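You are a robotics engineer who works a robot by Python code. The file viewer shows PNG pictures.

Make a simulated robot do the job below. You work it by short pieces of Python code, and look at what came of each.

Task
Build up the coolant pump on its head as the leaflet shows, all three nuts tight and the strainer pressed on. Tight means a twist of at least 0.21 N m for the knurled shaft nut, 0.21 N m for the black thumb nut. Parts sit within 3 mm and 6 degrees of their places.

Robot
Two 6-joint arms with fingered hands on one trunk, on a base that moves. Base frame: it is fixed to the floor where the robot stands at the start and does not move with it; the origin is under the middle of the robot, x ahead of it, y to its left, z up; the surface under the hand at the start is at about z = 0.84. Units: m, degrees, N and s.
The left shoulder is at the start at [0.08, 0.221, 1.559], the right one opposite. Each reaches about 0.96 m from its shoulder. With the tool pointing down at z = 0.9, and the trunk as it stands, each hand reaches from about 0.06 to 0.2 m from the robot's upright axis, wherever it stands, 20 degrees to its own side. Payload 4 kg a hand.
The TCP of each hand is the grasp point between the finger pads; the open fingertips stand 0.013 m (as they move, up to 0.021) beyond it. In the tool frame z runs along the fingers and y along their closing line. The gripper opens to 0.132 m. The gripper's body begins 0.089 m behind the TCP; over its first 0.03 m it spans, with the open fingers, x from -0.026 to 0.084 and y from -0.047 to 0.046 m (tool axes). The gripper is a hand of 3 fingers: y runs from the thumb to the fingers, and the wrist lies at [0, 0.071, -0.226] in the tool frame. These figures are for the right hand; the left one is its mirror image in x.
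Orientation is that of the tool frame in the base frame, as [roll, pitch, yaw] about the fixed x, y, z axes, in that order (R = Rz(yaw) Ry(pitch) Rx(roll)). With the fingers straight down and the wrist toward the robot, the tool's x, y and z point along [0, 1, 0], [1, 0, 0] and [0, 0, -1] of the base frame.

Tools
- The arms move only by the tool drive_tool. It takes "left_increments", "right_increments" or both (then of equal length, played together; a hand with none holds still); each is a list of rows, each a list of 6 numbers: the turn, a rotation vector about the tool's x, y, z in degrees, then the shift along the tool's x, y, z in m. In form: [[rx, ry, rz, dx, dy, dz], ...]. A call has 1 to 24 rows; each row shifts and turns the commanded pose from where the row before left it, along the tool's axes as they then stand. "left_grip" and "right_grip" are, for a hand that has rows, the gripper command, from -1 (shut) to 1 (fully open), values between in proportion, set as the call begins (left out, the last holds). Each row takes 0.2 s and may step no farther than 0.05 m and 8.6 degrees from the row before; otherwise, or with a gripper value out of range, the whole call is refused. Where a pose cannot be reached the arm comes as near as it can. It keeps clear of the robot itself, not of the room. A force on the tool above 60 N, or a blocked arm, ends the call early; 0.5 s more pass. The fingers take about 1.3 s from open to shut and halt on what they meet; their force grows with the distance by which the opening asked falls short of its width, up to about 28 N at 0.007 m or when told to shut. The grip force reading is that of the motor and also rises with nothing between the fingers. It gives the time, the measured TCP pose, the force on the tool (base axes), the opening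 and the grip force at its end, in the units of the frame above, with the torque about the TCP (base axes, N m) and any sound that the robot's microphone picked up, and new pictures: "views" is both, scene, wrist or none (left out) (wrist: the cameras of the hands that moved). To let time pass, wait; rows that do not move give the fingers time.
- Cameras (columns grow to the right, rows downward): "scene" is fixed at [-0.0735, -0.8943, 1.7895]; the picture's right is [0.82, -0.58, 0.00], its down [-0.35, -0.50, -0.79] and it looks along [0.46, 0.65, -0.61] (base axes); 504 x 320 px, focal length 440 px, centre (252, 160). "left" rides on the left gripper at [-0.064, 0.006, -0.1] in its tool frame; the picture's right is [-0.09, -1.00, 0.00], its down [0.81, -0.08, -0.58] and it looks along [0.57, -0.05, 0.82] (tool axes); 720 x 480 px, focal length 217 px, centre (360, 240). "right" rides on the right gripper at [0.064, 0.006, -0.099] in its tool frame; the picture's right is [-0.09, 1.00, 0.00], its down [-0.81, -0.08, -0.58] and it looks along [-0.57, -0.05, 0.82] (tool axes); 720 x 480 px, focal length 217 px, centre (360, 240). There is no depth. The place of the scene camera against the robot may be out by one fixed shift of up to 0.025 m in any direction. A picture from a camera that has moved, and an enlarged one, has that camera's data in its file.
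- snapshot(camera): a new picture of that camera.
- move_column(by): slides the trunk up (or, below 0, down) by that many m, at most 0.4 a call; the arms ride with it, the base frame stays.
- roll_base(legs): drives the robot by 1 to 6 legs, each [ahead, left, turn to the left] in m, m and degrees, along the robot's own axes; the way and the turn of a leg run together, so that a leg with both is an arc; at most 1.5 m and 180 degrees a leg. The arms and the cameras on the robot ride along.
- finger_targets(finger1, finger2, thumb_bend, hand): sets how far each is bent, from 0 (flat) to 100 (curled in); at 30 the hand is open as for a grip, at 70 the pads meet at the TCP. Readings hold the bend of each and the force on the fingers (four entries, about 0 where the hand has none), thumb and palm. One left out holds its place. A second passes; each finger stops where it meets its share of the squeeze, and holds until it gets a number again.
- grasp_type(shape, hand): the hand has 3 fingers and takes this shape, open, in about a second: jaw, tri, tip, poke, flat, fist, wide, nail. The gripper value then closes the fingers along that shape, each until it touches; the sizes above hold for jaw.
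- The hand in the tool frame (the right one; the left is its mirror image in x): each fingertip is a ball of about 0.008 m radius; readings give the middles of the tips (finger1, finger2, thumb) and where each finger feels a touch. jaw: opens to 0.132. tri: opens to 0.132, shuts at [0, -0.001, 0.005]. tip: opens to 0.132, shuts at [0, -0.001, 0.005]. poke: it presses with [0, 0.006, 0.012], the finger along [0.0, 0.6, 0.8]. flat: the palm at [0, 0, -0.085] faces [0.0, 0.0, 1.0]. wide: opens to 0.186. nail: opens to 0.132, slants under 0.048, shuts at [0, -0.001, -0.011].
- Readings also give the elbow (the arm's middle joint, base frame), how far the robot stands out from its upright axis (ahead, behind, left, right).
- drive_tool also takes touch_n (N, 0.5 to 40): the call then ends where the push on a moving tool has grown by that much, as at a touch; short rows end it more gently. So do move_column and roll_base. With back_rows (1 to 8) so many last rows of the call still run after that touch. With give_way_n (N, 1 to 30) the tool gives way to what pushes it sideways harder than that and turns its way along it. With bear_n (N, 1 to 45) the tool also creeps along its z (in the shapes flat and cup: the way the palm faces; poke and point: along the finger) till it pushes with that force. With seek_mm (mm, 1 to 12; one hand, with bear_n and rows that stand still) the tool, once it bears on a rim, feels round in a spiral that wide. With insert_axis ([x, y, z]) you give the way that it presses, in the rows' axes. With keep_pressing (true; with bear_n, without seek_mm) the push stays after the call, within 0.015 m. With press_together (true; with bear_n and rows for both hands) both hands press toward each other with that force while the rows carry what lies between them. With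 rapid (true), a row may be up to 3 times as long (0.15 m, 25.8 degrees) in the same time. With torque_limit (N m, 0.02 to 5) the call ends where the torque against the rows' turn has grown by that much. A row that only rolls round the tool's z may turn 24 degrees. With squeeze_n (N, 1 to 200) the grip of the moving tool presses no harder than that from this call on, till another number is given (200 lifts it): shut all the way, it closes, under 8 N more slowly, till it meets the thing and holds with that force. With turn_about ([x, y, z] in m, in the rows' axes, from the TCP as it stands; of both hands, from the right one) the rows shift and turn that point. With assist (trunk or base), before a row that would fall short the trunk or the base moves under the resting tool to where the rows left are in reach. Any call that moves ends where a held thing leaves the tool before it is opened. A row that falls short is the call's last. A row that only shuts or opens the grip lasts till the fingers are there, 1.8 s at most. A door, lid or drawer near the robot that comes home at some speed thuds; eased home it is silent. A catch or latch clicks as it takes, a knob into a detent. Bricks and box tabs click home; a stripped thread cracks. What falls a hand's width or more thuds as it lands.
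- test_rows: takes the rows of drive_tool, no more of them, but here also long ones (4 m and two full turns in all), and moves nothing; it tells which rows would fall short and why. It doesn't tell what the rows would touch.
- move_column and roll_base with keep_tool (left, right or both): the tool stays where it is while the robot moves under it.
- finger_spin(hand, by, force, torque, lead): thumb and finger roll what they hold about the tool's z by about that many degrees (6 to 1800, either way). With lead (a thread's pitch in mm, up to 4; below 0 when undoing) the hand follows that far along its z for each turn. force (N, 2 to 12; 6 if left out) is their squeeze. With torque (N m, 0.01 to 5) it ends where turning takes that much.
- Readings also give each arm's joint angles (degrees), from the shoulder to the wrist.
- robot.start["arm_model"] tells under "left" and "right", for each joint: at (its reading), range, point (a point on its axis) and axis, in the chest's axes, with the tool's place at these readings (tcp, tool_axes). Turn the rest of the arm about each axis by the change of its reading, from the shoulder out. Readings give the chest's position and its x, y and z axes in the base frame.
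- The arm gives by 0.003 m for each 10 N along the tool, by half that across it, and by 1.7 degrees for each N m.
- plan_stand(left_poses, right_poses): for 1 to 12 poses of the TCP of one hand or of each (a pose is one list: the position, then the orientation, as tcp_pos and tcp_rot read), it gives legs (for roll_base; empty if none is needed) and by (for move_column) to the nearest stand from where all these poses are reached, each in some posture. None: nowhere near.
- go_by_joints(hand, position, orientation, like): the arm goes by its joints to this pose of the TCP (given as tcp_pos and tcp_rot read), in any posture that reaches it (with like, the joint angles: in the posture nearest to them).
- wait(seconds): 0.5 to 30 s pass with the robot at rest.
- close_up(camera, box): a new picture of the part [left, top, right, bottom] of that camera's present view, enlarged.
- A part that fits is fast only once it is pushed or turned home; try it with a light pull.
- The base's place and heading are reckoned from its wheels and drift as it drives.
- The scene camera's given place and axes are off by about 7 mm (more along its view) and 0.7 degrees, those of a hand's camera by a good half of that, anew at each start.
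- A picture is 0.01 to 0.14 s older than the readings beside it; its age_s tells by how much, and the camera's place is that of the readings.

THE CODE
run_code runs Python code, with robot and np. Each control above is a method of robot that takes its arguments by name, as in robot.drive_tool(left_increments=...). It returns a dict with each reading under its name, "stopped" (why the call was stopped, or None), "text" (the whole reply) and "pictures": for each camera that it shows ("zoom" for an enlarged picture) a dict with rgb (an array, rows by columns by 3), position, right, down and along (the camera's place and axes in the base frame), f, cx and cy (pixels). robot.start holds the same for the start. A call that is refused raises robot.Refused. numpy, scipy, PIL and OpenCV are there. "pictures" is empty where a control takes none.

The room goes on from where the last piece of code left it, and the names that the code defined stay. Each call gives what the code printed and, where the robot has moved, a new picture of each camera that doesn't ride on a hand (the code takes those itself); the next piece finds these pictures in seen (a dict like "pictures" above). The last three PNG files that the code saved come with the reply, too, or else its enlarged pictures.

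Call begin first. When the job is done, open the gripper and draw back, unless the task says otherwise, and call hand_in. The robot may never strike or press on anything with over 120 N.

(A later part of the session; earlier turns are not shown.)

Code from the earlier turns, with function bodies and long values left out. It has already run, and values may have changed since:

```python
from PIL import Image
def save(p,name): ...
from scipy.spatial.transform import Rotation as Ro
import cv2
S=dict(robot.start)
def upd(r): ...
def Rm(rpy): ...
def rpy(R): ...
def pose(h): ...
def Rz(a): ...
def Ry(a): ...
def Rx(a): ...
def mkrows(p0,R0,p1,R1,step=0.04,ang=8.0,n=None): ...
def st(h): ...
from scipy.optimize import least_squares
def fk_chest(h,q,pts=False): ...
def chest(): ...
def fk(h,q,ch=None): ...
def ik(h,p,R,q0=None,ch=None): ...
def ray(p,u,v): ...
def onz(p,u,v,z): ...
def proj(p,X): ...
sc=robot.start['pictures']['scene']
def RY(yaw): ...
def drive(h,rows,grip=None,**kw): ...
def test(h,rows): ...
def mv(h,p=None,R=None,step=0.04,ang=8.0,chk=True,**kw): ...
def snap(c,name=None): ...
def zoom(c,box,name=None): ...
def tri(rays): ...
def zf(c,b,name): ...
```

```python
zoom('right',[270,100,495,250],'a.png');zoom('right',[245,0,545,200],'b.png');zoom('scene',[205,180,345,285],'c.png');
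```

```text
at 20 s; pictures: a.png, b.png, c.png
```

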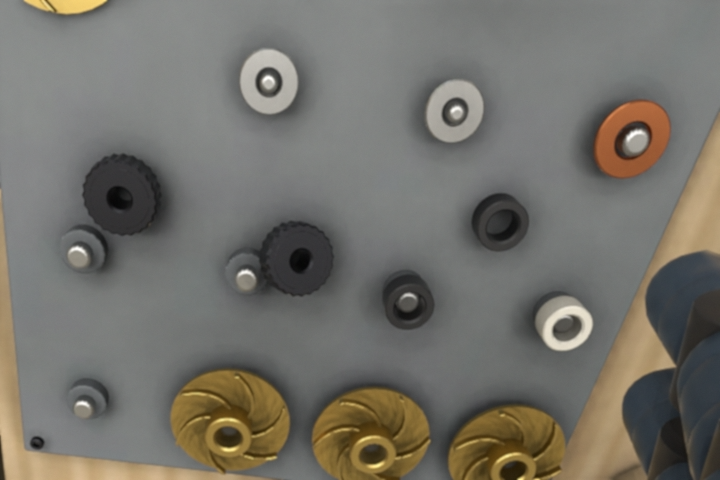

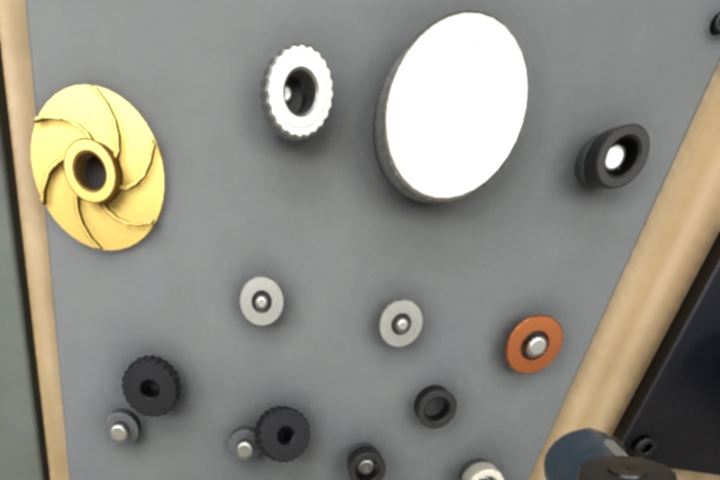

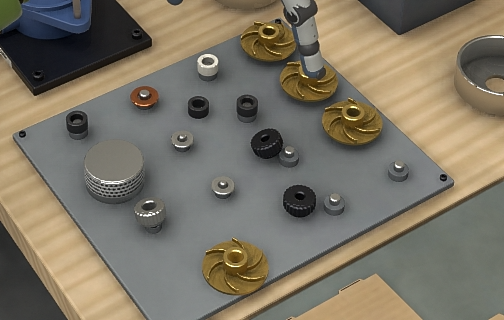

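```python
za=zoom('right',[270,100,495,250]);zb=zoom('right',[245,0,545,200]);zc=zoom('scene',[205,180,345,285])
print(zc['rgb'].shape,zc['f'],zc['cx'],zc['cy'])
G={}
for n,z,a,b in [('w1',za,(268,81),(223,185)),('w2',za,(455,110),(182,139)),('cu',za,(633,140),(144,96)),('n1',za,(120,196),(299,197)),('n2',za,(300,260),(266,139)),
 ('spA',za,(408,303),(246,101)),('spB',za,(501,222),(198,103)),('spW',za,(564,325),(207,61)),('imp1',za,(228,437),(353,111)),('imp4',zb,(90,170),(235,257)),('kn',zb,(299,92),(150,206)),('str',zb,(457,105),(113,160)),('spC',zb,(620,154),(76,117)),
 ('peg1',za,(84,409),(399,163)),('peg2',za,(78,256),(334,195)),('peg3',za,(246,280),(289,149))]:
    X,e=tri([ray(z,*a),ray(zc,*b)]); G[n]=X; print(n,X,np.round(e,4))
```

```text
(320, 504, 3) 1339.7 181.9 -61.0
w1 [ 0.4551 -0.2121  0.835 ] [0.0031 0.0031]
w2 [ 0.4593 -0.1392  0.8336] [0.0032 0.0032]
cu [ 0.4639 -0.0663  0.8329] [0.0031 0.0031]
n1 [ 0.5013 -0.2692  0.8396] [0.0027 0.0027]
n2 [ 0.522  -0.1933  0.8401] [0.0028 0.0028]
spA [ 0.5352 -0.1444  0.8452] [0.0024 0.0024]
spB [ 0.4996 -0.1109  0.8368] [0.0029 0.0029]
spW [ 0.5402 -0.0722  0.8431] [0.002 0.002]
imp1 [ 0.611  -0.2202  0.848 ] [0.0022 0.0022]
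imp4 [ 0.4094 -0.2905  0.8412] [0.0033 0.0033]
kn [ 0.3779 -0.2023  0.8489] [0.0037 0.0037]
str [ 0.3778 -0.1409  0.8576] [0.0039 0.0039]
spC [ 0.3849 -0.0655  0.8489] [0.0026 0.0026]
peg1 [ 0.6063 -0.2925  0.8395] [0.0026 0.0026]
peg2 [ 0.5276 -0.288   0.8419] [0.003 0.003]
peg3 [ 0.5331 -0.2159  0.8387] [0.0024 0.0024]
at 20 s; pictures: 062_zoom.png, 063_zoom.png, 064_zoom.png
```

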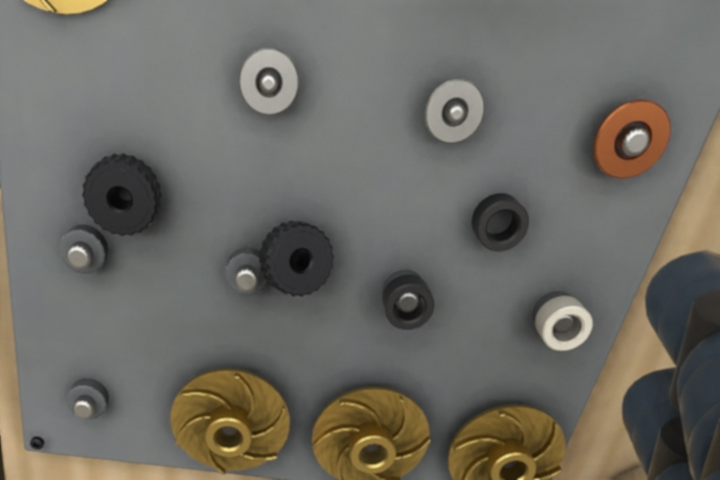

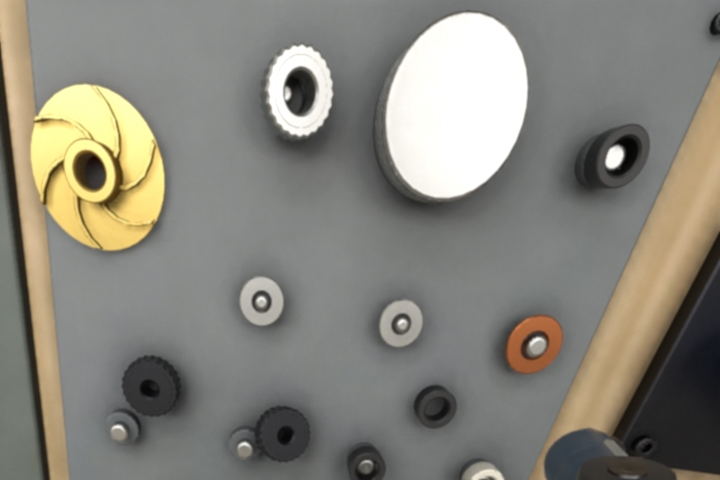

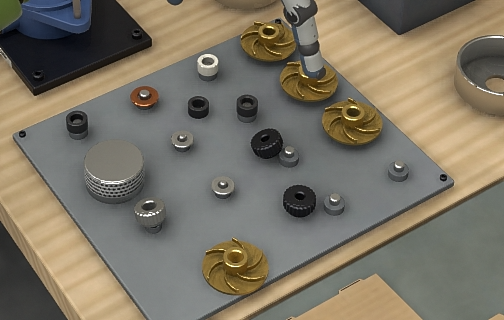

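```python
G['imp2']=np.array([0.612,-0.150,0.848]);G['imp3']=np.array([0.614,-0.082,0.848])
def campose(p): return np.array(p['position']),np.array([p['right'],p['down'],p['along']]).T
def zat(c,p,X,w=120):
    u,v=proj(p,X); h=w*2/3
    W,H=(504,320) if c=='scene' else (720,480)
    if c=='scene': h=w*320/504
    l=min(max(u-w/2,0),W-w); t=min(max(v-h/2,0),H-h)
    return zoom(c,[l,t,l+w,t+h])
VIEWS={'right':[],'left':[]}
def vis(p,X):
    if (np.array(X)-p['position'])@p['along']<0.02: return False
    u,v=proj(p,X); return 15<u<705 and 15<v<350
def collect(h,names):
    upd(robot.wait(seconds=0.5))
    p=snap(h); V=dict(pose=pose(h),p=p,z={},q=list(S[h+'_joint angles']))
    for n in names:
        if vis(p,G[n]): V['z'][n]=zat(h,p,G[n])
    VIEWS[h].append(V); return V
FE=['w1','w2','cu','spW','spA','spB','spC','kn','n1','n2','imp1','imp2','imp3','imp4']
collect('right',FE)
for P,R in [([0.48,-0.17,0.94],RY(190)),([0.48,-0.16,0.95],RY(250)),([0.55,-0.16,0.96],Ry(-20)@RY(200)),([0.50,-0.22,0.96],Rx(-20)@RY(180)),([0.55,-0.18,0.94],RY(140))]:
    try: mv('right',P,R)
    except RuntimeError: continue
    V=collect('right',FE); st('right'); print(list(V['z']))
def sheet(ims,name,cols=3,sc=0.5):
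    ims=[cv2.resize(np.ascontiguousarray(i),None,fx=sc,fy=sc,interpolation=cv2.INTER_AREA) for i in ims]
    h=max(i.shape[0] for i in ims);w=max(i.shape[1] for i in ims);rows=(len(ims)+cols-1)//cols
    A=np.zeros((rows*h,cols*w,3),np.uint8)
    for k,i in enumerate(ims): A[k//cols*h:k//cols*h+i.shape[0],k%cols*w:k%cols*w+i.shape[1]]=i
    Image.fromarray(A).save(name)
sheet([V['p']['rgb'] for V in VIEWS['right']],'a.png')
for V in VIEWS['right']:
    t,R=V['pose'];c,C=campose(V['p']);print(R.T@(c-t),rpy(R.T@C))
```

```text
right pos [ 0.4828 -0.1681  0.9395] rot [179.9, 0.1, -170.1] F [0.1, 1.0, -0.5] T [0.02, -0.02, 0.01] w 0.1319 gf 0.0 J [-17.5, 3.7, 0.0, 89.2, -39.9, -97.0, -85.9] stop None
['w1', 'w2', 'cu', 'spW', 'spA', 'spB', 'spC', 'n1', 'n2', 'imp1', 'imp2', 'imp3', 'imp4']
right pos [ 0.478  -0.16    0.9505] rot [-179.8, -0.2, -110.1] F [0.8, 0.5, 0.2] T [0.02, 0.02, 0.03] w 0.1319 gf 0.1 J [-14.7, -6.4, 0.0, 102.0, -24.6, -63.0, -140.4] stop None
['w1', 'w2', 'cu', 'spW', 'spA', 'spB', 'spC', 'kn', 'n1', 'n2', 'imp1', 'imp2', 'imp3']
right pos [ 0.5497 -0.1608  0.9596] rot [-173.2, 18.5, -159.0] F [-0.1, 0.5, -0.1] T [0.02, 0.01, 0.02] w 0.1319 gf 0.1 J [-18.9, 1.1, 0.0, 92.2, -47.5, -78.0, -80.2] stop None
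['cu', 'spW', 'spA', 'spB', 'n2', 'imp1', 'imp2', 'imp3']
right pos [ 0.501  -0.2192  0.9612] rot [-160.0, 0.1, 179.9] F [-0.1, 0.7, 0.5] T [0.01, 0.03, 0.04] w 0.1319 gf 0.0 J [-19.1, 9.8, 0.0, 78.9, -58.3, -105.6, -78.7] stop None
['w1', 'w2', 'cu', 'spW', 'spA', 'spB', 'n1', 'n2', 'imp1', 'imp2', 'imp3', 'imp4']
right pos [ 0.5498 -0.1803  0.9365] rot [179.8, 0.0, 140.2] F [0.4, -0.2, 0.1] T [0.01, 0.01, -0.03] w 0.1319 gf 0.0 J [-10.3, 23.0, 0.0, 62.7, -27.0, -115.4, -45.1] stop None
['w1', 'w2', 'spW', 'spA', 'spB', 'n1', 'n2', 'imp1', 'imp2', 'imp3', 'imp4']
[ 0.0645  0.0076 -0.0986] [-35.0657   0.1468  95.4043]
[ 0.0654  0.006  -0.098 ] [-35.042   -0.0508  95.4203]
[ 0.0631  0.0063 -0.0998] [-35.2086   0.0616  95.2729]
[ 0.0642  0.0075 -0.1001] [-35.1354  -0.0401  95.3445]
[ 0.065   0.0061 -0.0975] [-35.1289  -0.1231  95.2038]
[ 0.0641  0.005  -0.1   ] [-35.0926  -0.0609  95.3209]
at 33 s; pictures: scene, a.png
```

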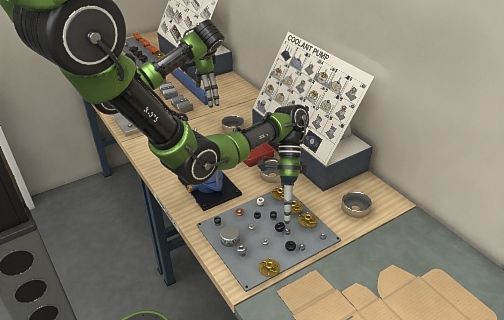

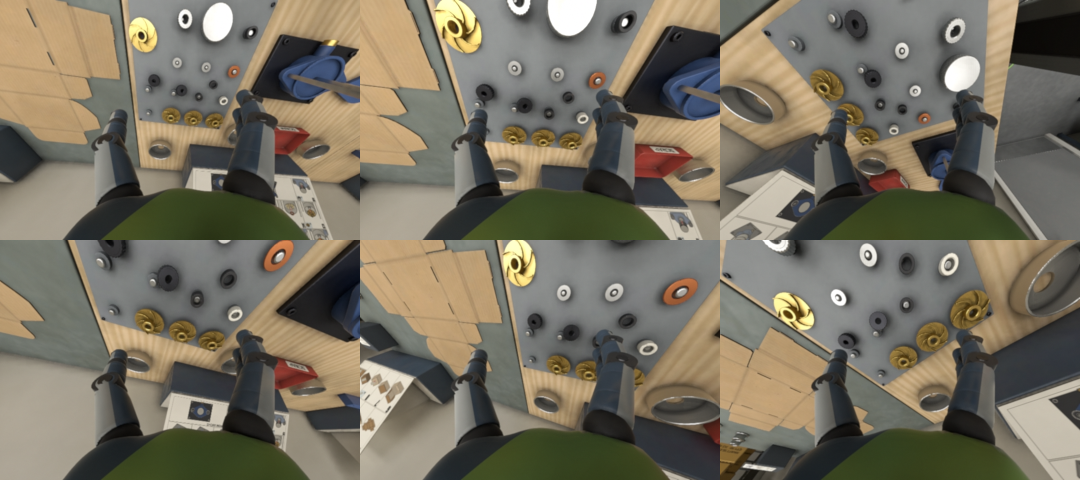

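```python
mv('right',[0.56,-0.19,0.95],Ry(-20)@RY(130))
for P,R in [([0.56,-0.19,0.95],Ry(-20)@RY(90)),([0.55,-0.19,0.95],Ry(-15)@RY(40)),([0.50,-0.17,0.95],RY(0)),([0.50,-0.17,1.0],Ry(-20)@RY(0)),([0.50,-0.19,0.95],RY(-40)),([0.53,-0.19,1.02],RY(-70)),([0.50,-0.15,0.95],Rx(15)@RY(-65)),([0.50,-0.17,0.93],RY(-70))]:
    try: mv('right',P,R)
    except RuntimeError: continue
    V=collect('right',FE); st('right'); print(list(V['z']))
sheet([V['p']['rgb'] for V in VIEWS['right'][6:]],'a.png')
for V in VIEWS['right']:
    t,R=V['pose'];c,C=campose(V['p']);print(R.T@(c-t),rpy(R.T@C), fk('right',V['q'])[0]-t)
```

```text
right pos [ 0.5579 -0.1904  0.9496] rot [159.9, 0.0, 89.9] F [1.2, 0.8, 0.0] T [-0.03, -0.01, -0.02] w 0.1319 gf 0.0 J [-3.7, 13.0, 0.0, 80.8, 1.3, -113.6, 4.0] stop None
['w1', 'w2', 'spA', 'spB', 'kn', 'n1', 'n2', 'imp1', 'imp2', 'imp4']
right pos [ 0.5509 -0.1899  0.9501] rot [170.0, -11.6, 41.2] F [0.0, -0.2, -0.5] T [0.02, -0.01, 0.02] w 0.1319 gf 0.1 J [3.1, 11.0, 0.0, 82.4, 29.9, -105.8, 47.7] stop None
['w1', 'w2', 'cu', 'spW', 'spA', 'spB', 'spC', 'kn', 'n1', 'n2', 'imp1', 'imp2', 'imp3', 'imp4']
right pos [ 0.5002 -0.1694  0.9489] rot [180.0, 0.1, 0.2] F [0.4, 0.2, 0.0] T [-0.02, 0.03, -0.04] w 0.1319 gf 0.1 J [2.8, 5.6, 0.0, 88.6, 40.1, -95.0, 90.4] stop None
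['w1', 'w2', 'cu', 'spW', 'spA', 'spB', 'spC', 'kn', 'n1', 'n2', 'imp4']
right pos [ 0.5014 -0.1705  0.9994] rot [179.9, -20.0, -0.1] F [0.1, 0.2, -0.6] T [0.02, 0.0, 0.02] w 0.1319 gf 0.1 J [3.3, -5.9, 0.0, 107.4, 41.1, -85.5, 82.0] stop None
['w1', 'w2', 'cu', 'spW', 'spA', 'spB', 'spC', 'kn', 'n1', 'n2', 'imp1', 'imp2', 'imp3', 'imp4']
right pos [ 0.498  -0.1899  0.9501] rot [-180.0, 0.0, -40.2] F [-0.1, 0.2, -0.1] T [0.01, 0.01, 0.04] w 0.1319 gf 0.1 J [3.6, -1.6, 0.0, 97.1, 32.9, -71.9, 122.7] stop None
['w1', 'w2', 'cu', 'spW', 'spA', 'spB', 'spC', 'kn', 'n1', 'n2', 'imp1', 'imp2', 'imp3', 'imp4']
right pos [ 0.5294 -0.1897  1.0194] rot [-180.0, 0.1, -69.9] F [1.3, -0.3, 0.5] T [-0.02, 0.01, 0.0] w 0.1319 gf 0.1 J [-0.8, 0.7, 0.0, 106.2, 13.2, -68.9, 160.2] stop None
['w1', 'w2', 'cu', 'spW', 'spA', 'spB', 'spC', 'kn', 'n1', 'n2', 'imp1', 'imp2', 'imp3', 'imp4']
right pos [ 0.5008 -0.1497  0.95  ] rot [-173.3, 13.5, -64.2] F [0.2, -0.1, 0.1] T [0.02, -0.01, 0.03] w 0.1319 gf 0.1 J [2.7, -4.3, 0.0, 97.3, 35.1, -58.1, 147.7] stop None
['w1', 'w2', 'cu', 'spW', 'spA', 'spB', 'spC', 'kn', 'n2', 'imp2', 'imp3']
right pos [ 0.5001 -0.1698  0.9311] rot [179.8, -0.1, -70.0] F [-0.3, -0.6, -0.2] T [0.0, -0.02, 0.02] w 0.1319 gf 0.1 J [-4.3, -4.3, 0.0, 96.7, 12.3, -54.2, 160.5] stop None
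['w1', 'w2', 'cu', 'spW', 'spA', 'spB', 'spC', 'kn', 'n1', 'n2', 'imp1', 'imp2', 'imp3', 'imp4']
[ 0.0645  0.0076 -0.0986] [-35.0657   0.1468  95.4043] [-0.0021  0.001   0.0039]
[ 0.0654  0.006  -0.098 ] [-35.042   -0.0508  95.4203] [-0.0037  0.0008  0.0029]
[ 0.0631  0.0063 -0.0998] [-35.2086   0.0616  95.2729] [-0.002   0.0011  0.0035]
[ 0.0642  0.0075 -0.1001] [-35.1354  -0.0401  95.3445] [-0.0033  0.0008  0.0043]
[ 0.065   0.0061 -0.0975] [-35.1289  -0.1231  95.2038] [-0.0023  0.0004  0.0027]
[ 0.0641  0.005  -0.1   ] [-35.0926  -0.0609  95.3209] [-0.0029 -0.0001  0.0041]
[ 0.0645  0.0057 -0.0967] [-35.0879  -0.0242  95.1405] [-0.0029  0.0002  0.0028]
[ 0.0631  0.0058 -0.0987] [-34.9415   0.0802  95.3457] [-0.0036 -0.0006  0.0024]
[ 0.0628  0.0062 -0.0989] [-35.0728  -0.0203  95.3239] [-0.0026 -0.0004  0.0037]
[ 0.0634  0.0048 -0.0988] [-35.103    0.0453  95.3617] [-0.0029  0.0011  0.0032]
[ 0.0638  0.005  -0.0994] [-35.0504   0.008   95.3716] [-0.0012  0.0005  0.0041]
[ 0.0631  0.0055 -0.0991] [-34.9736  -0.0615  95.2295] [-0.0022 -0.0005  0.0044]
[ 0.0631  0.0065 -0.1004] [-35.0886  -0.0737  95.2624] [-0.003   0.0002  0.0039]
[ 0.0634  0.0054 -0.0993] [-35.1308  -0.0032  95.3262] [-0.0024  0.0001  0.0033]
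at 50 s; pictures: scene, a.png
```

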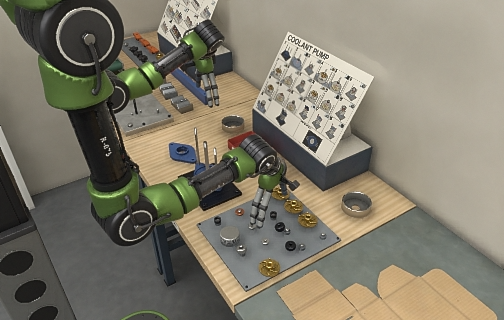

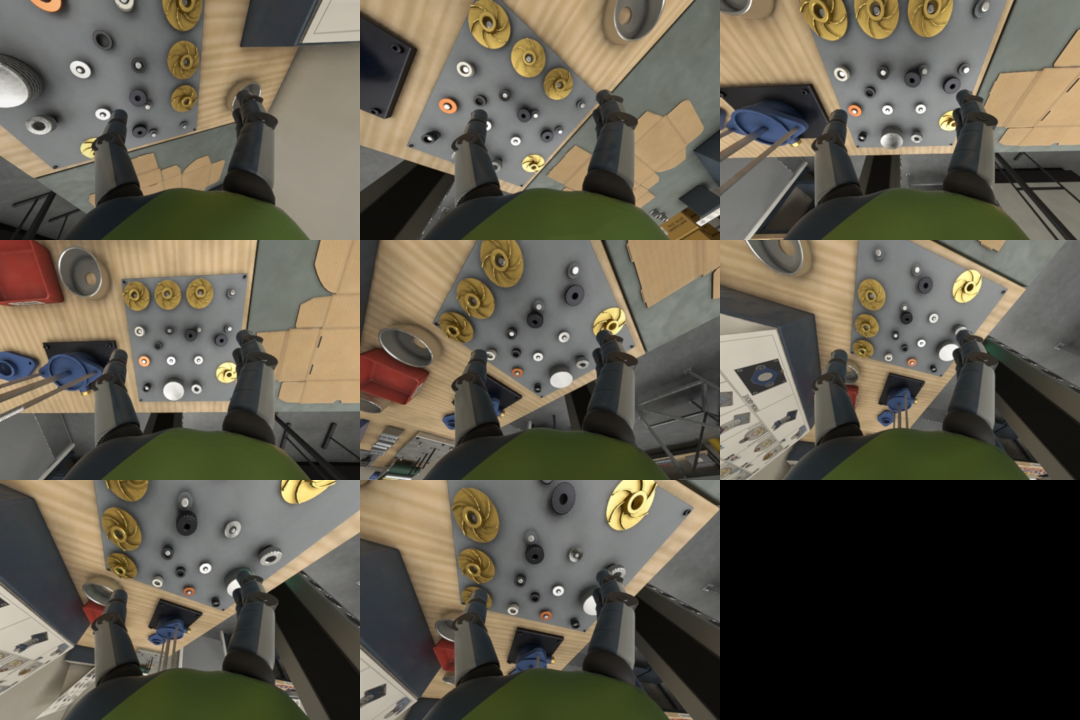

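```python
def rect(z,X,half=0.02,res=0.0002,cam=None):
    n=int(2*half/res); g=(np.arange(n)-n/2+0.5)*res
    # image: up=+x, left=+y
    P=np.zeros((n,n,3));P[...,0]=X[0]-g[:,None];P[...,1]=X[1]-g[None,:];P[...,2]=X[2]
    c,C=cam or campose(z); d=(P-c)@C
    u=z['cx']+z['f']*d[...,0]/d[...,2]-0.5;v=z['cy']+z['f']*d[...,1]/d[...,2]-0.5
    return cv2.remap(z['rgb'],u.astype(np.float32),v.astype(np.float32),cv2.INTER_LINEAR)
ims=[]
for n in['w1','w2','cu','spW']:
    for V in VIEWS['right']:
        ims.append(rect(V['z'][n],G[n],0.02,0.0004) if n in V['z'] else np.zeros((100,100,3),np.uint8))
sheet(ims,'a.png',cols=14,sc=1)
```

```text
at 50 s; pictures: a.png
```

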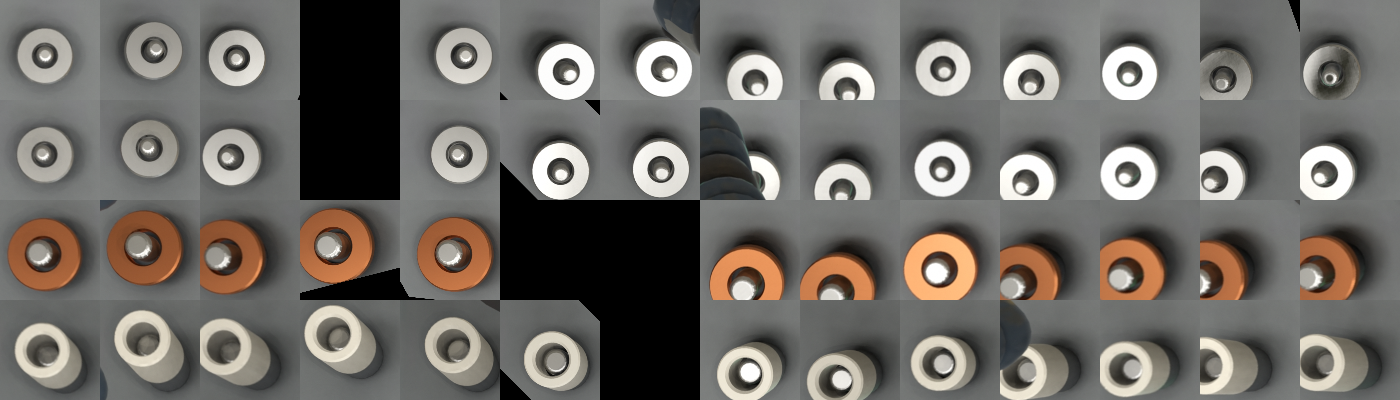

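```python
from scipy.ndimage import map_coordinates,gaussian_filter
def gray(im): return im.astype(float).mean(2)
def edgefit(I,c,r,sign,win=4,nang=90,angs=None,it=3):
    # I gray image; c=(col,row); sign=+1 brighter inside
    c=np.array(c,float)
    A=np.linspace(0,2*np.pi,nang,endpoint=False) if angs is None else np.radians(angs)
    for k in range(it):
        t=np.arange(-win,win+.01,0.25); 
        xs=c[0]+(r+t[None])*np.cos(A)[:,None]; ys=c[1]+(r+t[None])*np.sin(A)[:,None]
        pr=map_coordinates(I,[ys,xs],order=1,mode='nearest'); g=-np.gradient(pr,axis=1)
        g=np.abs(g) if sign==0 else g*sign
        j=g.argmax(1); w=g.max(1); rr=r+t[j]
        px=c[0]+rr*np.cos(A);py=c[1]+rr*np.sin(A); w=np.clip(w/np.median(w),0,1.0)
        s=least_squares(lambda x:(np.hypot(px-x[0],py-x[1])-x[2])*w,[*c,r],loss='cauchy',f_scale=0.5)
        c=s.x[:2];r=s.x[2]
    return c,r,np.median(np.abs(s.fun)),np.c_[px,py]
def hough(I,rs,sign,ratio=None):
    Is=gaussian_filter(I,1.0);gy,gx=np.gradient(Is);best=(-1e9,)
    m=np.hypot(gx,gy);k=np.minimum(m,6)/(m+1e-6);gx=(gx*k).astype(np.float32);gy=(gy*k).astype(np.float32)
    for r in rs:
        n=int(r+3);yy,xx=np.mgrid[-n:n+1,-n:n+1];d=np.hypot(xx,yy)+1e-6
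        K=np.exp(-(d-r)**2/1.0);K/=K.sum()
        if ratio:
            K2=np.exp(-(d-r*ratio)**2/1.0);K=K-K2/K2.sum()
        sc_=-sign*(cv2.filter2D(gx,-1,(K*xx/d).astype(np.float32))+cv2.filter2D(gy,-1,(K*yy/d).astype(np.float32)))
        j=np.unravel_index(sc_.argmax(),sc_.shape)
        if sc_[j]>best[0]: best=(sc_[j],(j[1],j[0]),r)
    return best
def r2w(X,c,half,res):
    n=int(2*half/res); return np.array([X[0]-(c[1]-n/2+0.5)*res,X[1]-(c[0]-n/2+0.5)*res,X[2]])
for n in G: G[n][2]+=0.015
OBS=[];ims=[]
for n,(r0,ra) in dict(w1=(0.0105,0.42),w2=(0.0105,0.42),cu=(0.0138,0.46),spW=(0.0105,0.6)).items():
    for i,V in enumerate(VIEWS['right']):
        if n not in V['z']: ims.append(np.zeros((250,250,3),np.uint8));continue
        z=V['z'][n];im=rect(z,G[n],0.025,0.0002);I=gaussian_filter(im[...,0].astype(float),0.8)
        s,c,r=hough(I,np.arange(r0*0.9,r0*1.1,0.0002)/0.0002,1,ra)
        c,r,e,_=edgefit(I,c,r,1,3)
        c2,r2,e2,_=edgefit(I,c,r*ra,-1,4)
        ok=e<0.6 and np.linalg.norm(c-c2)<2.0
        X=r2w(G[n],(c+c2)/2,0.025,0.0002)
        if ok: OBS.append(('right',i,n,(X-z['position'])@campose(z)[1],r*0.0002))
        im=im.copy();col=(0,255,0) if ok else (255,0,0)
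        for cc,rr in((c,r),(c2,r2)): cv2.circle(im,(int(cc[0]*16),int(cc[1]*16)),int(rr*16),col,1,cv2.LINE_AA,4)
        ims.append(im)
sheet(ims,'a.png',cols=14,sc=0.45);print(len(OBS))
```

```text
42
at 50 s; pictures: a.png
```

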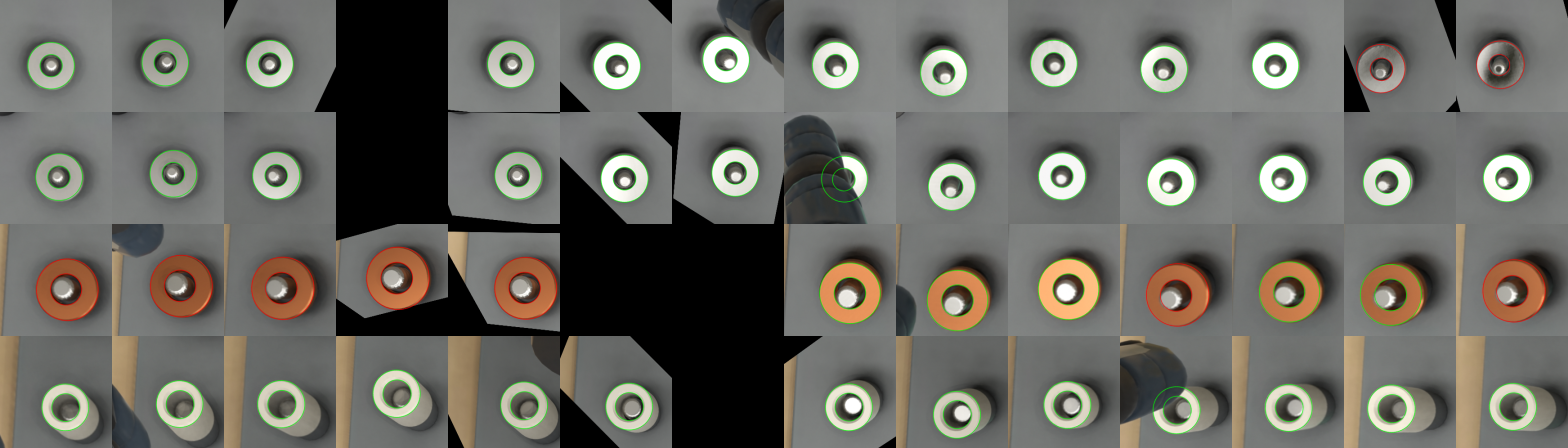

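```python
OB=[o for o in OBS if not((o[2]=='w2' and o[1]==7) or (o[2]=='spW' and o[1]==10)) and o[2]!='cu']
for i,V in enumerate(VIEWS['right']):
    if 'cu' in V['z']:
        z=V['z']['cu'];im=rect(z,G['cu'],0.025,0.0002);I=gaussian_filter(im[...,0].astype(float),0.8)
        s,c,r=hough(I,np.arange(0.0125,0.015,0.0002)/0.0002,1,0.46)
        c2,r2,e2,_=edgefit(I,c,r*0.46,-1,4)
        X=r2w(G['cu'],c2,0.025,0.0002); OB.append(('right',i,'cu',(X-z['position'])@campose(z)[1],r2*0.0002))
names=['w1','w2','cu','spW']
Vs=VIEWS['right']
T0=np.mean([V['pose'][1].T@(campose(V['p'])[0]-V['pose'][0]) for V in Vs],0)
C0=Ro.from_matrix([V['pose'][1].T@campose(V['p'])[1] for V in Vs]).mean().as_matrix()
print(T0,rpy(C0))
def toolfromcam(p,h='right'):
    c,C=campose(p);U,_,Vt=np.linalg.svd(C);C=U@Vt;R=C@C0.T;return c-R@T0,R
def solve(mode):
    def tp(V):
        if mode=='tcp': return V['pose']
        if mode=='cam': return toolfromcam(V['p'])
        a=V['pose'];b=toolfromcam(V['p']); return (a[0]+b[0])/2,Ro.from_matrix([a[1],b[1]]).mean().as_matrix()
    TP=[tp(V) for V in Vs]
    def f(x):
        T=T0+x[:3]/1000;C=C0@Ro.from_rotvec(x[3:6]/100).as_matrix();res=[]
        for h,i,n,d,r in OB:
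            k=names.index(n);X=G[n]+x[6+3*k:9+3*k]/1000
            t,R=TP[i];o=t+R@T;dd=R@C@d;dd/=np.linalg.norm(dd)
            e=(X-o)-dd*(dd@(X-o));res+=list(e*1000)
        return np.array(res)
    s=least_squares(f,np.zeros(18),loss='soft_l1')
    print(mode,'rms',np.sqrt((s.fun**2).sum()/len(OB)),'dT',s.x[:3],'dR deg',np.degrees(s.x[3:6]/100))
    print(np.array([G[n] for n in names])+s.x[6:].reshape(-1,3)/1000)
    return s
for m in('tcp','cam','avg'): s=solve(m)
```

```text
[ 0.0638  0.006  -0.099 ] [-35.0802  -0.0083  95.3091]
tcp rms 0.7635924987943131 dT [ 2.5884 -0.3203 -9.8363] dR deg [-0.1517  0.3753  0.0698]
[[ 0.4506 -0.2098  0.861 ]
 [ 0.4548 -0.1407  0.8607]
 [ 0.459  -0.0718  0.8609]
 [ 0.533  -0.0763  0.8692]]
cam rms 0.6219935021989363 dT [  3.2566   1.9138 -12.7588] dR deg [-0.1521 -0.0805  0.0482]
[[ 0.4493 -0.2094  0.8611]
 [ 0.4536 -0.1395  0.8608]
 [ 0.4579 -0.0698  0.8613]
 [ 0.5328 -0.0744  0.8692]]
avg rms 0.4409318717376322 dT [  2.878    0.7685 -11.3141] dR deg [-0.1377  0.1523  0.0534]
[[ 0.45   -0.2096  0.861 ]
 [ 0.4542 -0.1401  0.8608]
 [ 0.4585 -0.0708  0.8611]
 [ 0.5329 -0.0753  0.8692]]
at 50 s; pictures: none, as the robot has not moved
```

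```python
mv('right',[0.50,-0.2,0.97],RY(-30))
ims=[];ims2=[];FT=[]
for sh in['tip','nail','tri']:
    r=upd(robot.grasp_type(shape=sh,hand='right'))
    for g in(0.0,-0.65):
        r=drive('right',[[0]*6],grip=g); r=upd(robot.wait(seconds=0.5))
        print(sh,g,S['right_gripper_width'],S['right_fingertips'],S['right_bend'])
        p=snap('right'); z=zoom('right',[210,100,510,300]); ims.append(z['rgb']); FT.append((p,z,np.array(S['right_fingertips']),pose('right')))
        ims2.append(zat('scene',sc,pose('right')[0]+[0,0,0.04],110)['rgb'])
sheet(ims,'a.png',cols=2,sc=0.7);sheet(ims2,'b.png',cols=2,sc=0.8)
```

```text
tip 0.0 0.0653 [[0.0122, 0.0405, 0.0049], [-0.0122, 0.0409, 0.0052], [0.0002, -0.0412, 0.0042]] [50.0, 50.0, 50.0]
tip -0.65 0.0233 [[0.0118, 0.02, 0.0052], [-0.012, 0.0199, 0.0048], [0.0003, -0.0206, 0.0041]] [63.0, 63.0, 63.0]
nail 0.0 0.0664 [[0.0121, 0.0406, 0.0023], [-0.0113, 0.0409, 0.0022], [0.0006, -0.0418, 0.0006]] [51.0, 51.0, 48.0]
nail -0.65 0.0225 [[0.0123, 0.0196, -0.0113], [-0.0115, 0.0185, -0.0109], [0.0002, -0.0202, -0.0114]] [69.0, 69.0, 48.0]
tri 0.0 0.0661 [[0.0125, 0.0414, 0.0055], [-0.0121, 0.0414, 0.0055], [0.0002, -0.0423, 0.0043]] [50.0, 50.0, 50.0]
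tri -0.65 0.023 [[0.0123, 0.0188, 0.0053], [-0.0121, 0.0194, 0.005], [-0.0001, -0.0213, 0.0041]] [63.0, 63.0, 63.0]
at 68 s; pictures: scene, a.png, b.png
```

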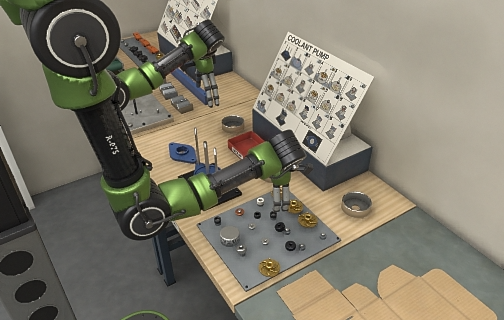

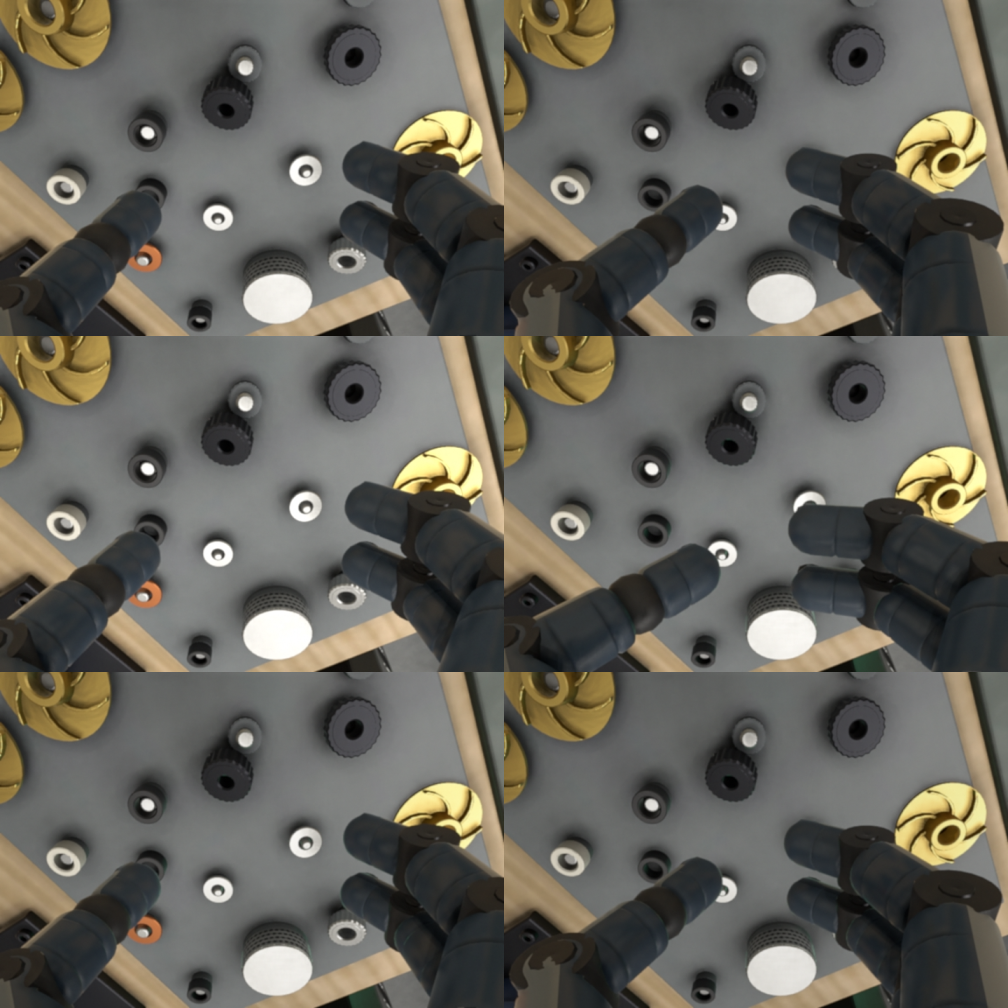

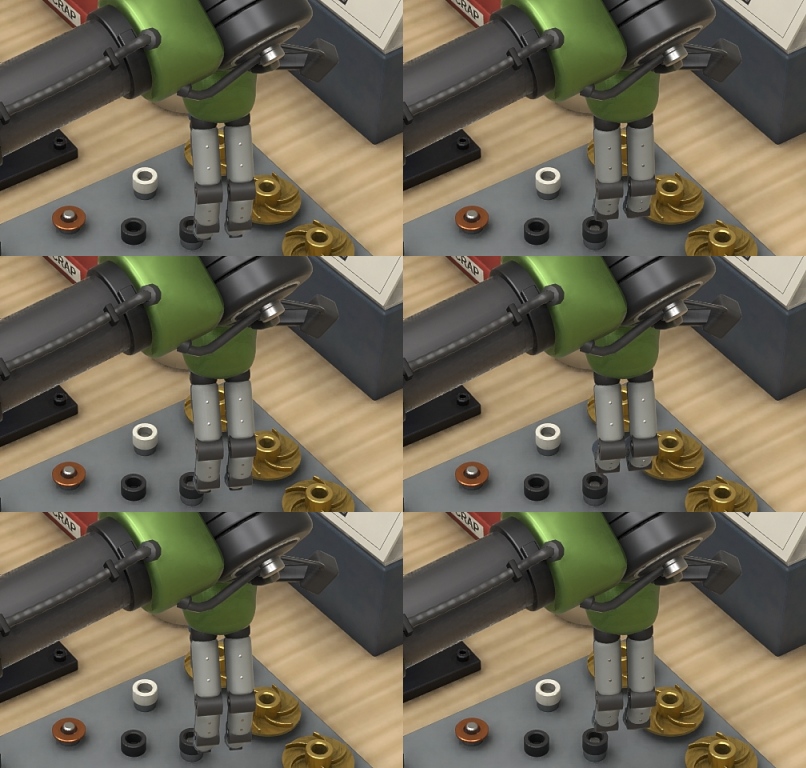

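```python
CAL={'right':(T0+s.x[:3]/1000,C0@Ro.from_rotvec(s.x[3:6]/100).as_matrix())}
NOM={'right':(T0,C0)}
def pt(h,z,X,cal=None):
    T,C=cal or CAL[h]; d=(np.array(X)-T)@C
    return np.array([z['cx']+z['f']*d[0]/d[2],z['cy']+z['f']*d[1]/d[2]]),z['f']/np.linalg.norm(d)*np.linalg.norm(d)/d[2]
ims=[]
for p,z,ft,_ in FT[:2]+FT[3:4]:
    im=(255*(z['rgb']/255.)**0.6).astype(np.uint8)
    for X in ft:
        for cal,col in((CAL['right'],(0,255,0)),(NOM['right'],(255,0,0))):
            uv,k=pt('right',z,X,cal); cv2.circle(im,(int(uv[0]*16),int(uv[1]*16)),int(k*0.008*16),col,1,cv2.LINE_AA,4)
    ims.append(im)
sheet(ims,'a.png',cols=2,sc=1)
mv('right',[0.56,-0.25,0.95],Ry(-10)@RY(50))
ims2=[]
for sh,g in[('tip',0.3),('tip',-0.65),('nail',-0.65),('jaw',-0.65)]:
    upd(robot.grasp_type(shape=sh,hand='right'));drive('right',[[0]*6],grip=g)
    ims2.append(zat('scene',sc,pose('right')[0]+[0,0,0.04],84)['rgb'])
sheet(ims2,'b.png',cols=2,sc=1)
```

```text
at 84 s; pictures: scene, a.png, b.png
```

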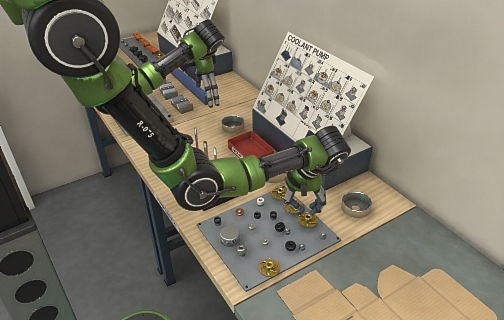

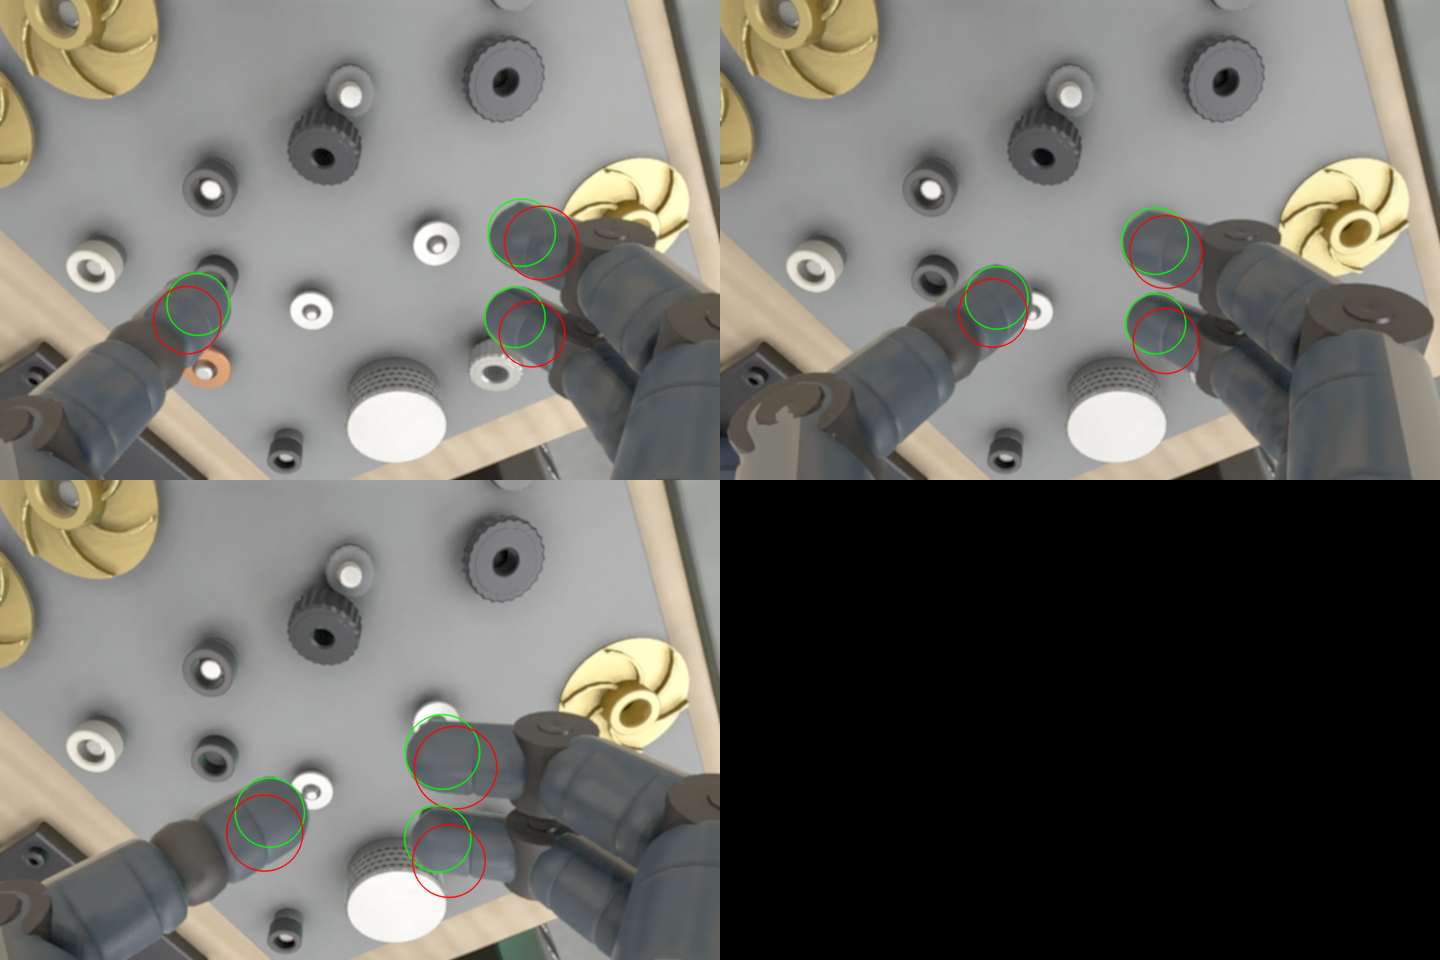

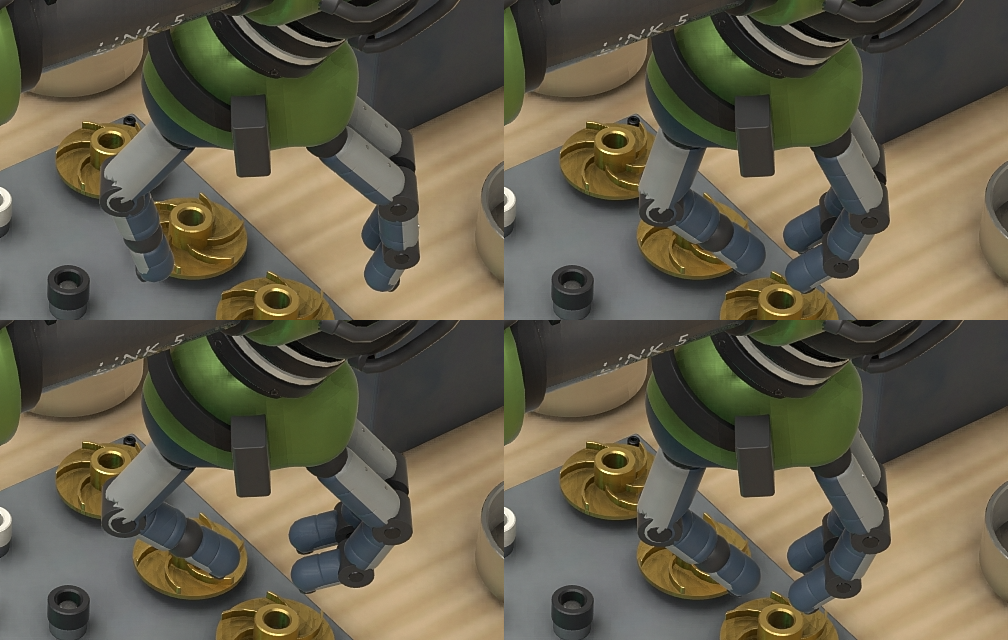

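```python
def toolfromcam(p,h='right'):
    T,Cn=NOM[h];c,C=campose(p);U,_,Vt=np.linalg.svd(C);C=U@Vt;R=C@Cn.T;return c-R@T,R
def toolavg(p,h,ps=None):
    a=ps or pose(h);b=toolfromcam(p,h); return (a[0]+b[0])/2,Ro.from_matrix([a[1],b[1]]).mean().as_matrix()
def fix(p,h,ps=None):
    if h not in CAL: return p
    t,R=toolavg(p,h,ps);T,C=CAL[h];q=dict(p);CC=R@C
    q.update(position=t+R@T,right=CC[:,0],down=CC[:,1],along=CC[:,2],tool=(t,R),raw=p,hand=h);return q
def Snap(c,name=None): return fix(snap(c,name),c)
def Zat(c,p,X,w=120,name=None):
    z=fix(zat(c,p,X,w),c)
    if name: save(z,name)
    return z
def Zoom(c,box,name=None): return fix(zoom(c,box,name),c)
for k,n in enumerate(names): G[n]=G[n]+s.x[6+3*k:9+3*k]/1000
upd(robot.grasp_type(shape='tip',hand='right'))
mv('right',[0.54,-0.2,0.97],RY(-20))
mv('right',[0.50,-0.15,1.08],RY(-40))
mv('right',[0.47,-0.02,1.09],RY(-60));st('right')
p1=Snap('right','a.png')
```

```text
right hand would fall short: row 4 (row 4: joint 6 at its end (1 is at the shoulder); short by 0.015 m and 2.0 degrees; no clear posture reaches the last pose from here; it does with the base 0.071 m ahead and 0.071 to the left; it does with the tool turned by [-13.0, -8.0, 0.0] degrees about the base axes; with assist the robot looks for a place from which the rows are in reach)
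right fingertips at the last pose, as now bent (base frame): [[0.412, -0.067, 1.084], [0.4, -0.046, 1.084], [0.535, 0.018, 1.085]]
Traceback (most recent call last):
  File "code24", line 20, in <module>
    mv('right',[0.47,-0.02,1.09],RY(-60));st('right')
    ~~^^^^^^^^^^^^^^^^^^^^^^^^^^^^^^^^^^^
  File "code5", line 22, in mv
    if not ok: print(t); raise RuntimeError('unreachable')
                         ^^^^^^^^^^^^^^^^^^^^^^^^^^^^^^^^^
RuntimeError: unreachable
at 88 s; pictures: scene
```

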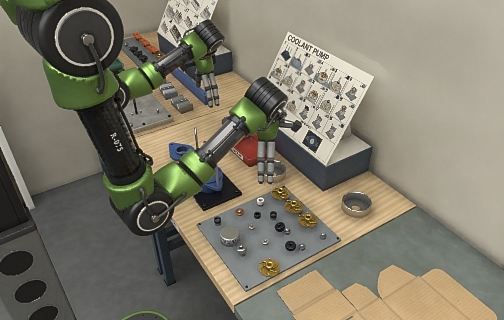

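```python
def reach(h,P,sg,tilt=np.eye(3),ch=None):
    out=[];sh=chest()[0]+[0.074,0.221 if h=='left' else -0.221,0]
    head=np.degrees(np.arctan2(P[1]-sh[1],P[0]-sh[0]))
    for rel in range(10,181,10):
        yaw=head-90+sg*rel   # rel=0: wrist toward shoulder
        s_=sg if h=='right' else sg
        q0=[(-head if h=='right' else head),10,0,85,0,-70,0]
        best=None
        for j7 in(-120,120):
            q0[6]=j7;q,e=ik(h,np.array(P),tilt@RY(yaw),q0,ch)
            if best is None or e<best[1]: best=(q,e)
        if best[1]<0.5: out.append((round((yaw+180)%360-180),int(best[0][5]),int(best[0][6])))
    return out
for h,P in[('right',(0.444,0.084,1.06)),('right',(0.444,0.084,0.93)),('left',(0.444,0.084,1.06)),('right',(0.38,-0.07,0.87)),('right',(0.77,-0.27,0.865)),('left',(0.85,0.35,0.865))]:
    for sg in(1,-1): print(h,P,sg,reach(h,P,sg))
```

```text
right (0.444, 0.084, 1.06) 1 [(-40, -73, 168), (-30, -75, 157), (-20, -78, 147), (-10, -82, 137), (0, -87, 128), (10, -92, 120), (20, -98, 111), (30, -104, 104), (40, -109, 96)]
right (0.444, 0.084, 1.06) -1 [(-60, -73, -168), (-70, -75, -157), (-80, -78, -147), (-90, -82, -137), (-100, -87, -128), (-110, -92, -119), (-120, -98, -111), (-130, -104, -103), (-140, -109, -96)]
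right (0.444, 0.084, 0.93) 1 [(-40, -52, 165), (-30, -54, 151), (-20, -58, 138), (-10, -63, 126), (0, -69, 116), (10, -75, 107), (20, -81, 98), (30, -87, 90), (40, -93, 81), (50, 98, -106), (60, -103, 65), (70, 108, -123), (80, -111, 48), (90, -114, 39)]
right (0.444, 0.084, 0.93) -1 [(-60, -52, -164), (-70, -54, -150), (-80, -58, -137), (-90, -63, -126), (-100, -69, -116), (-110, -75, -106), (-120, -81, -98), (-130, -87, -89), (-140, -93, -81), (-150, 98, 106), (-160, -103, -65), (-170, -108, -56), (180, -111, -48), (170, -114, -38)]
left (0.444, 0.084, 1.06) 1 [(-101, -74, -168), (-91, -76, -157), (-81, -80, -146), (-71, -85, -137), (-61, -90, -128), (-51, -95, -120), (-41, -101, -112), (-31, -107, -105), (-21, -113, -97)]
left (0.444, 0.084, 1.06) -1 [(-121, -74, 168), (-131, -76, 157), (-141, -80, 146), (-151, -85, 137), (-161, -90, 128), (-171, -95, 120), (179, -101, 112), (169, -107, 105), (159, -113, 97)]
right (0.38, -0.07, 0.87) 1 [(-54, -42, 161), (-44, -45, 144), (-34, -51, 130), (-24, -57, 118), (-14, -64, 107), (-4, -71, 98), (6, -78, 90), (16, 85, -96), (26, -91, 75), (36, 96, -111), (46, -102, 60), (56, -106, 52), (66, -110, 44), (76, -114, 36)]
right (0.38, -0.07, 0.87) -1 [(-74, -42, -161), (-84, -45, -144), (-94, -51, -129), (-104, -57, -117), (-114, -64, -107), (-124, -71, -98), (-134, -78, -90), (-144, 85, 96), (-154, -91, -75), (-164, -96, -68), (-174, -102, -60), (176, -106, -52), (166, -110, -44), (156, -114, -36)]
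right (0.77, -0.27, 0.865) 1 []
right (0.77, -0.27, 0.865) -1 []
left (0.85, 0.35, 0.865) 1 []
left (0.85, 0.35, 0.865) -1 []
at 88 s; pictures: none, as the robot has not moved
```

```python
p1=Snap('right','a.png')
z1=Zat('right',p1,[0.444,0.084,0.95],200,'b.png')
zs=zoom('scene',[160,130,260,193],'c.png')
```

```text
at 88 s; pictures: a.png, b.png, c.png
```

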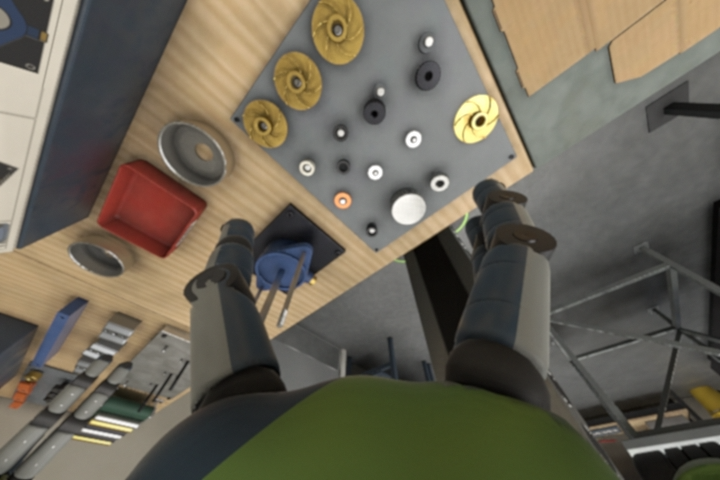

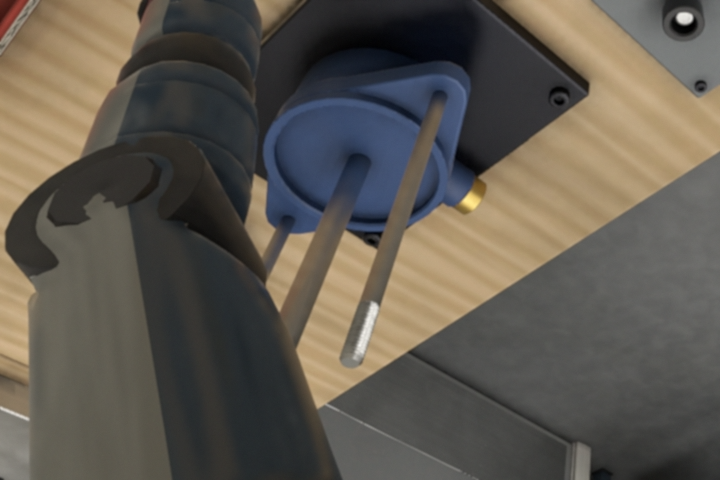

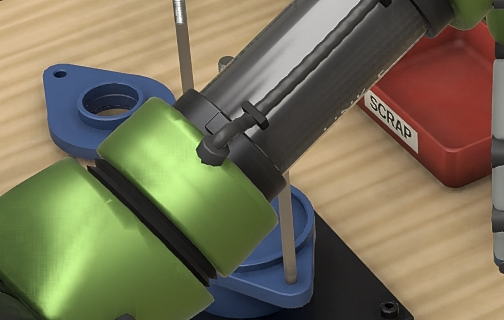

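```python
print(tri([ray(z1,351,361),ray(sc,150+220/3.36,120+96/3.36)]))
print(tri([ray(z1,440,95),ray(sc,150+227/3.36,120+217/3.36)]))
print(tri([ray(z1,360,160),ray(sc,150+194/3.36,120+183/3.36)]))
print([ (n,proj(zc,G[n])) for n in names])
```

```text
(array([0.4493, 0.0308, 1.0308]), [0.007359424622233536, 0.0073594246222336065])
(array([0.4496, 0.0362, 0.8833]), [0.005788033644904592, 0.005788033644904388])
(array([0.4527, 0.1016, 0.8812]), [0.006692039905442788, 0.006692039905442674])
[('w1', array([214.2646, 167.2508])), ('w2', array([175.0591, 121.9622])), ('cu', array([138.6695,  79.5352])), ('spW', array([201.4393,  47.0719]))]
at 88 s; pictures: none, as the robot has not moved
```

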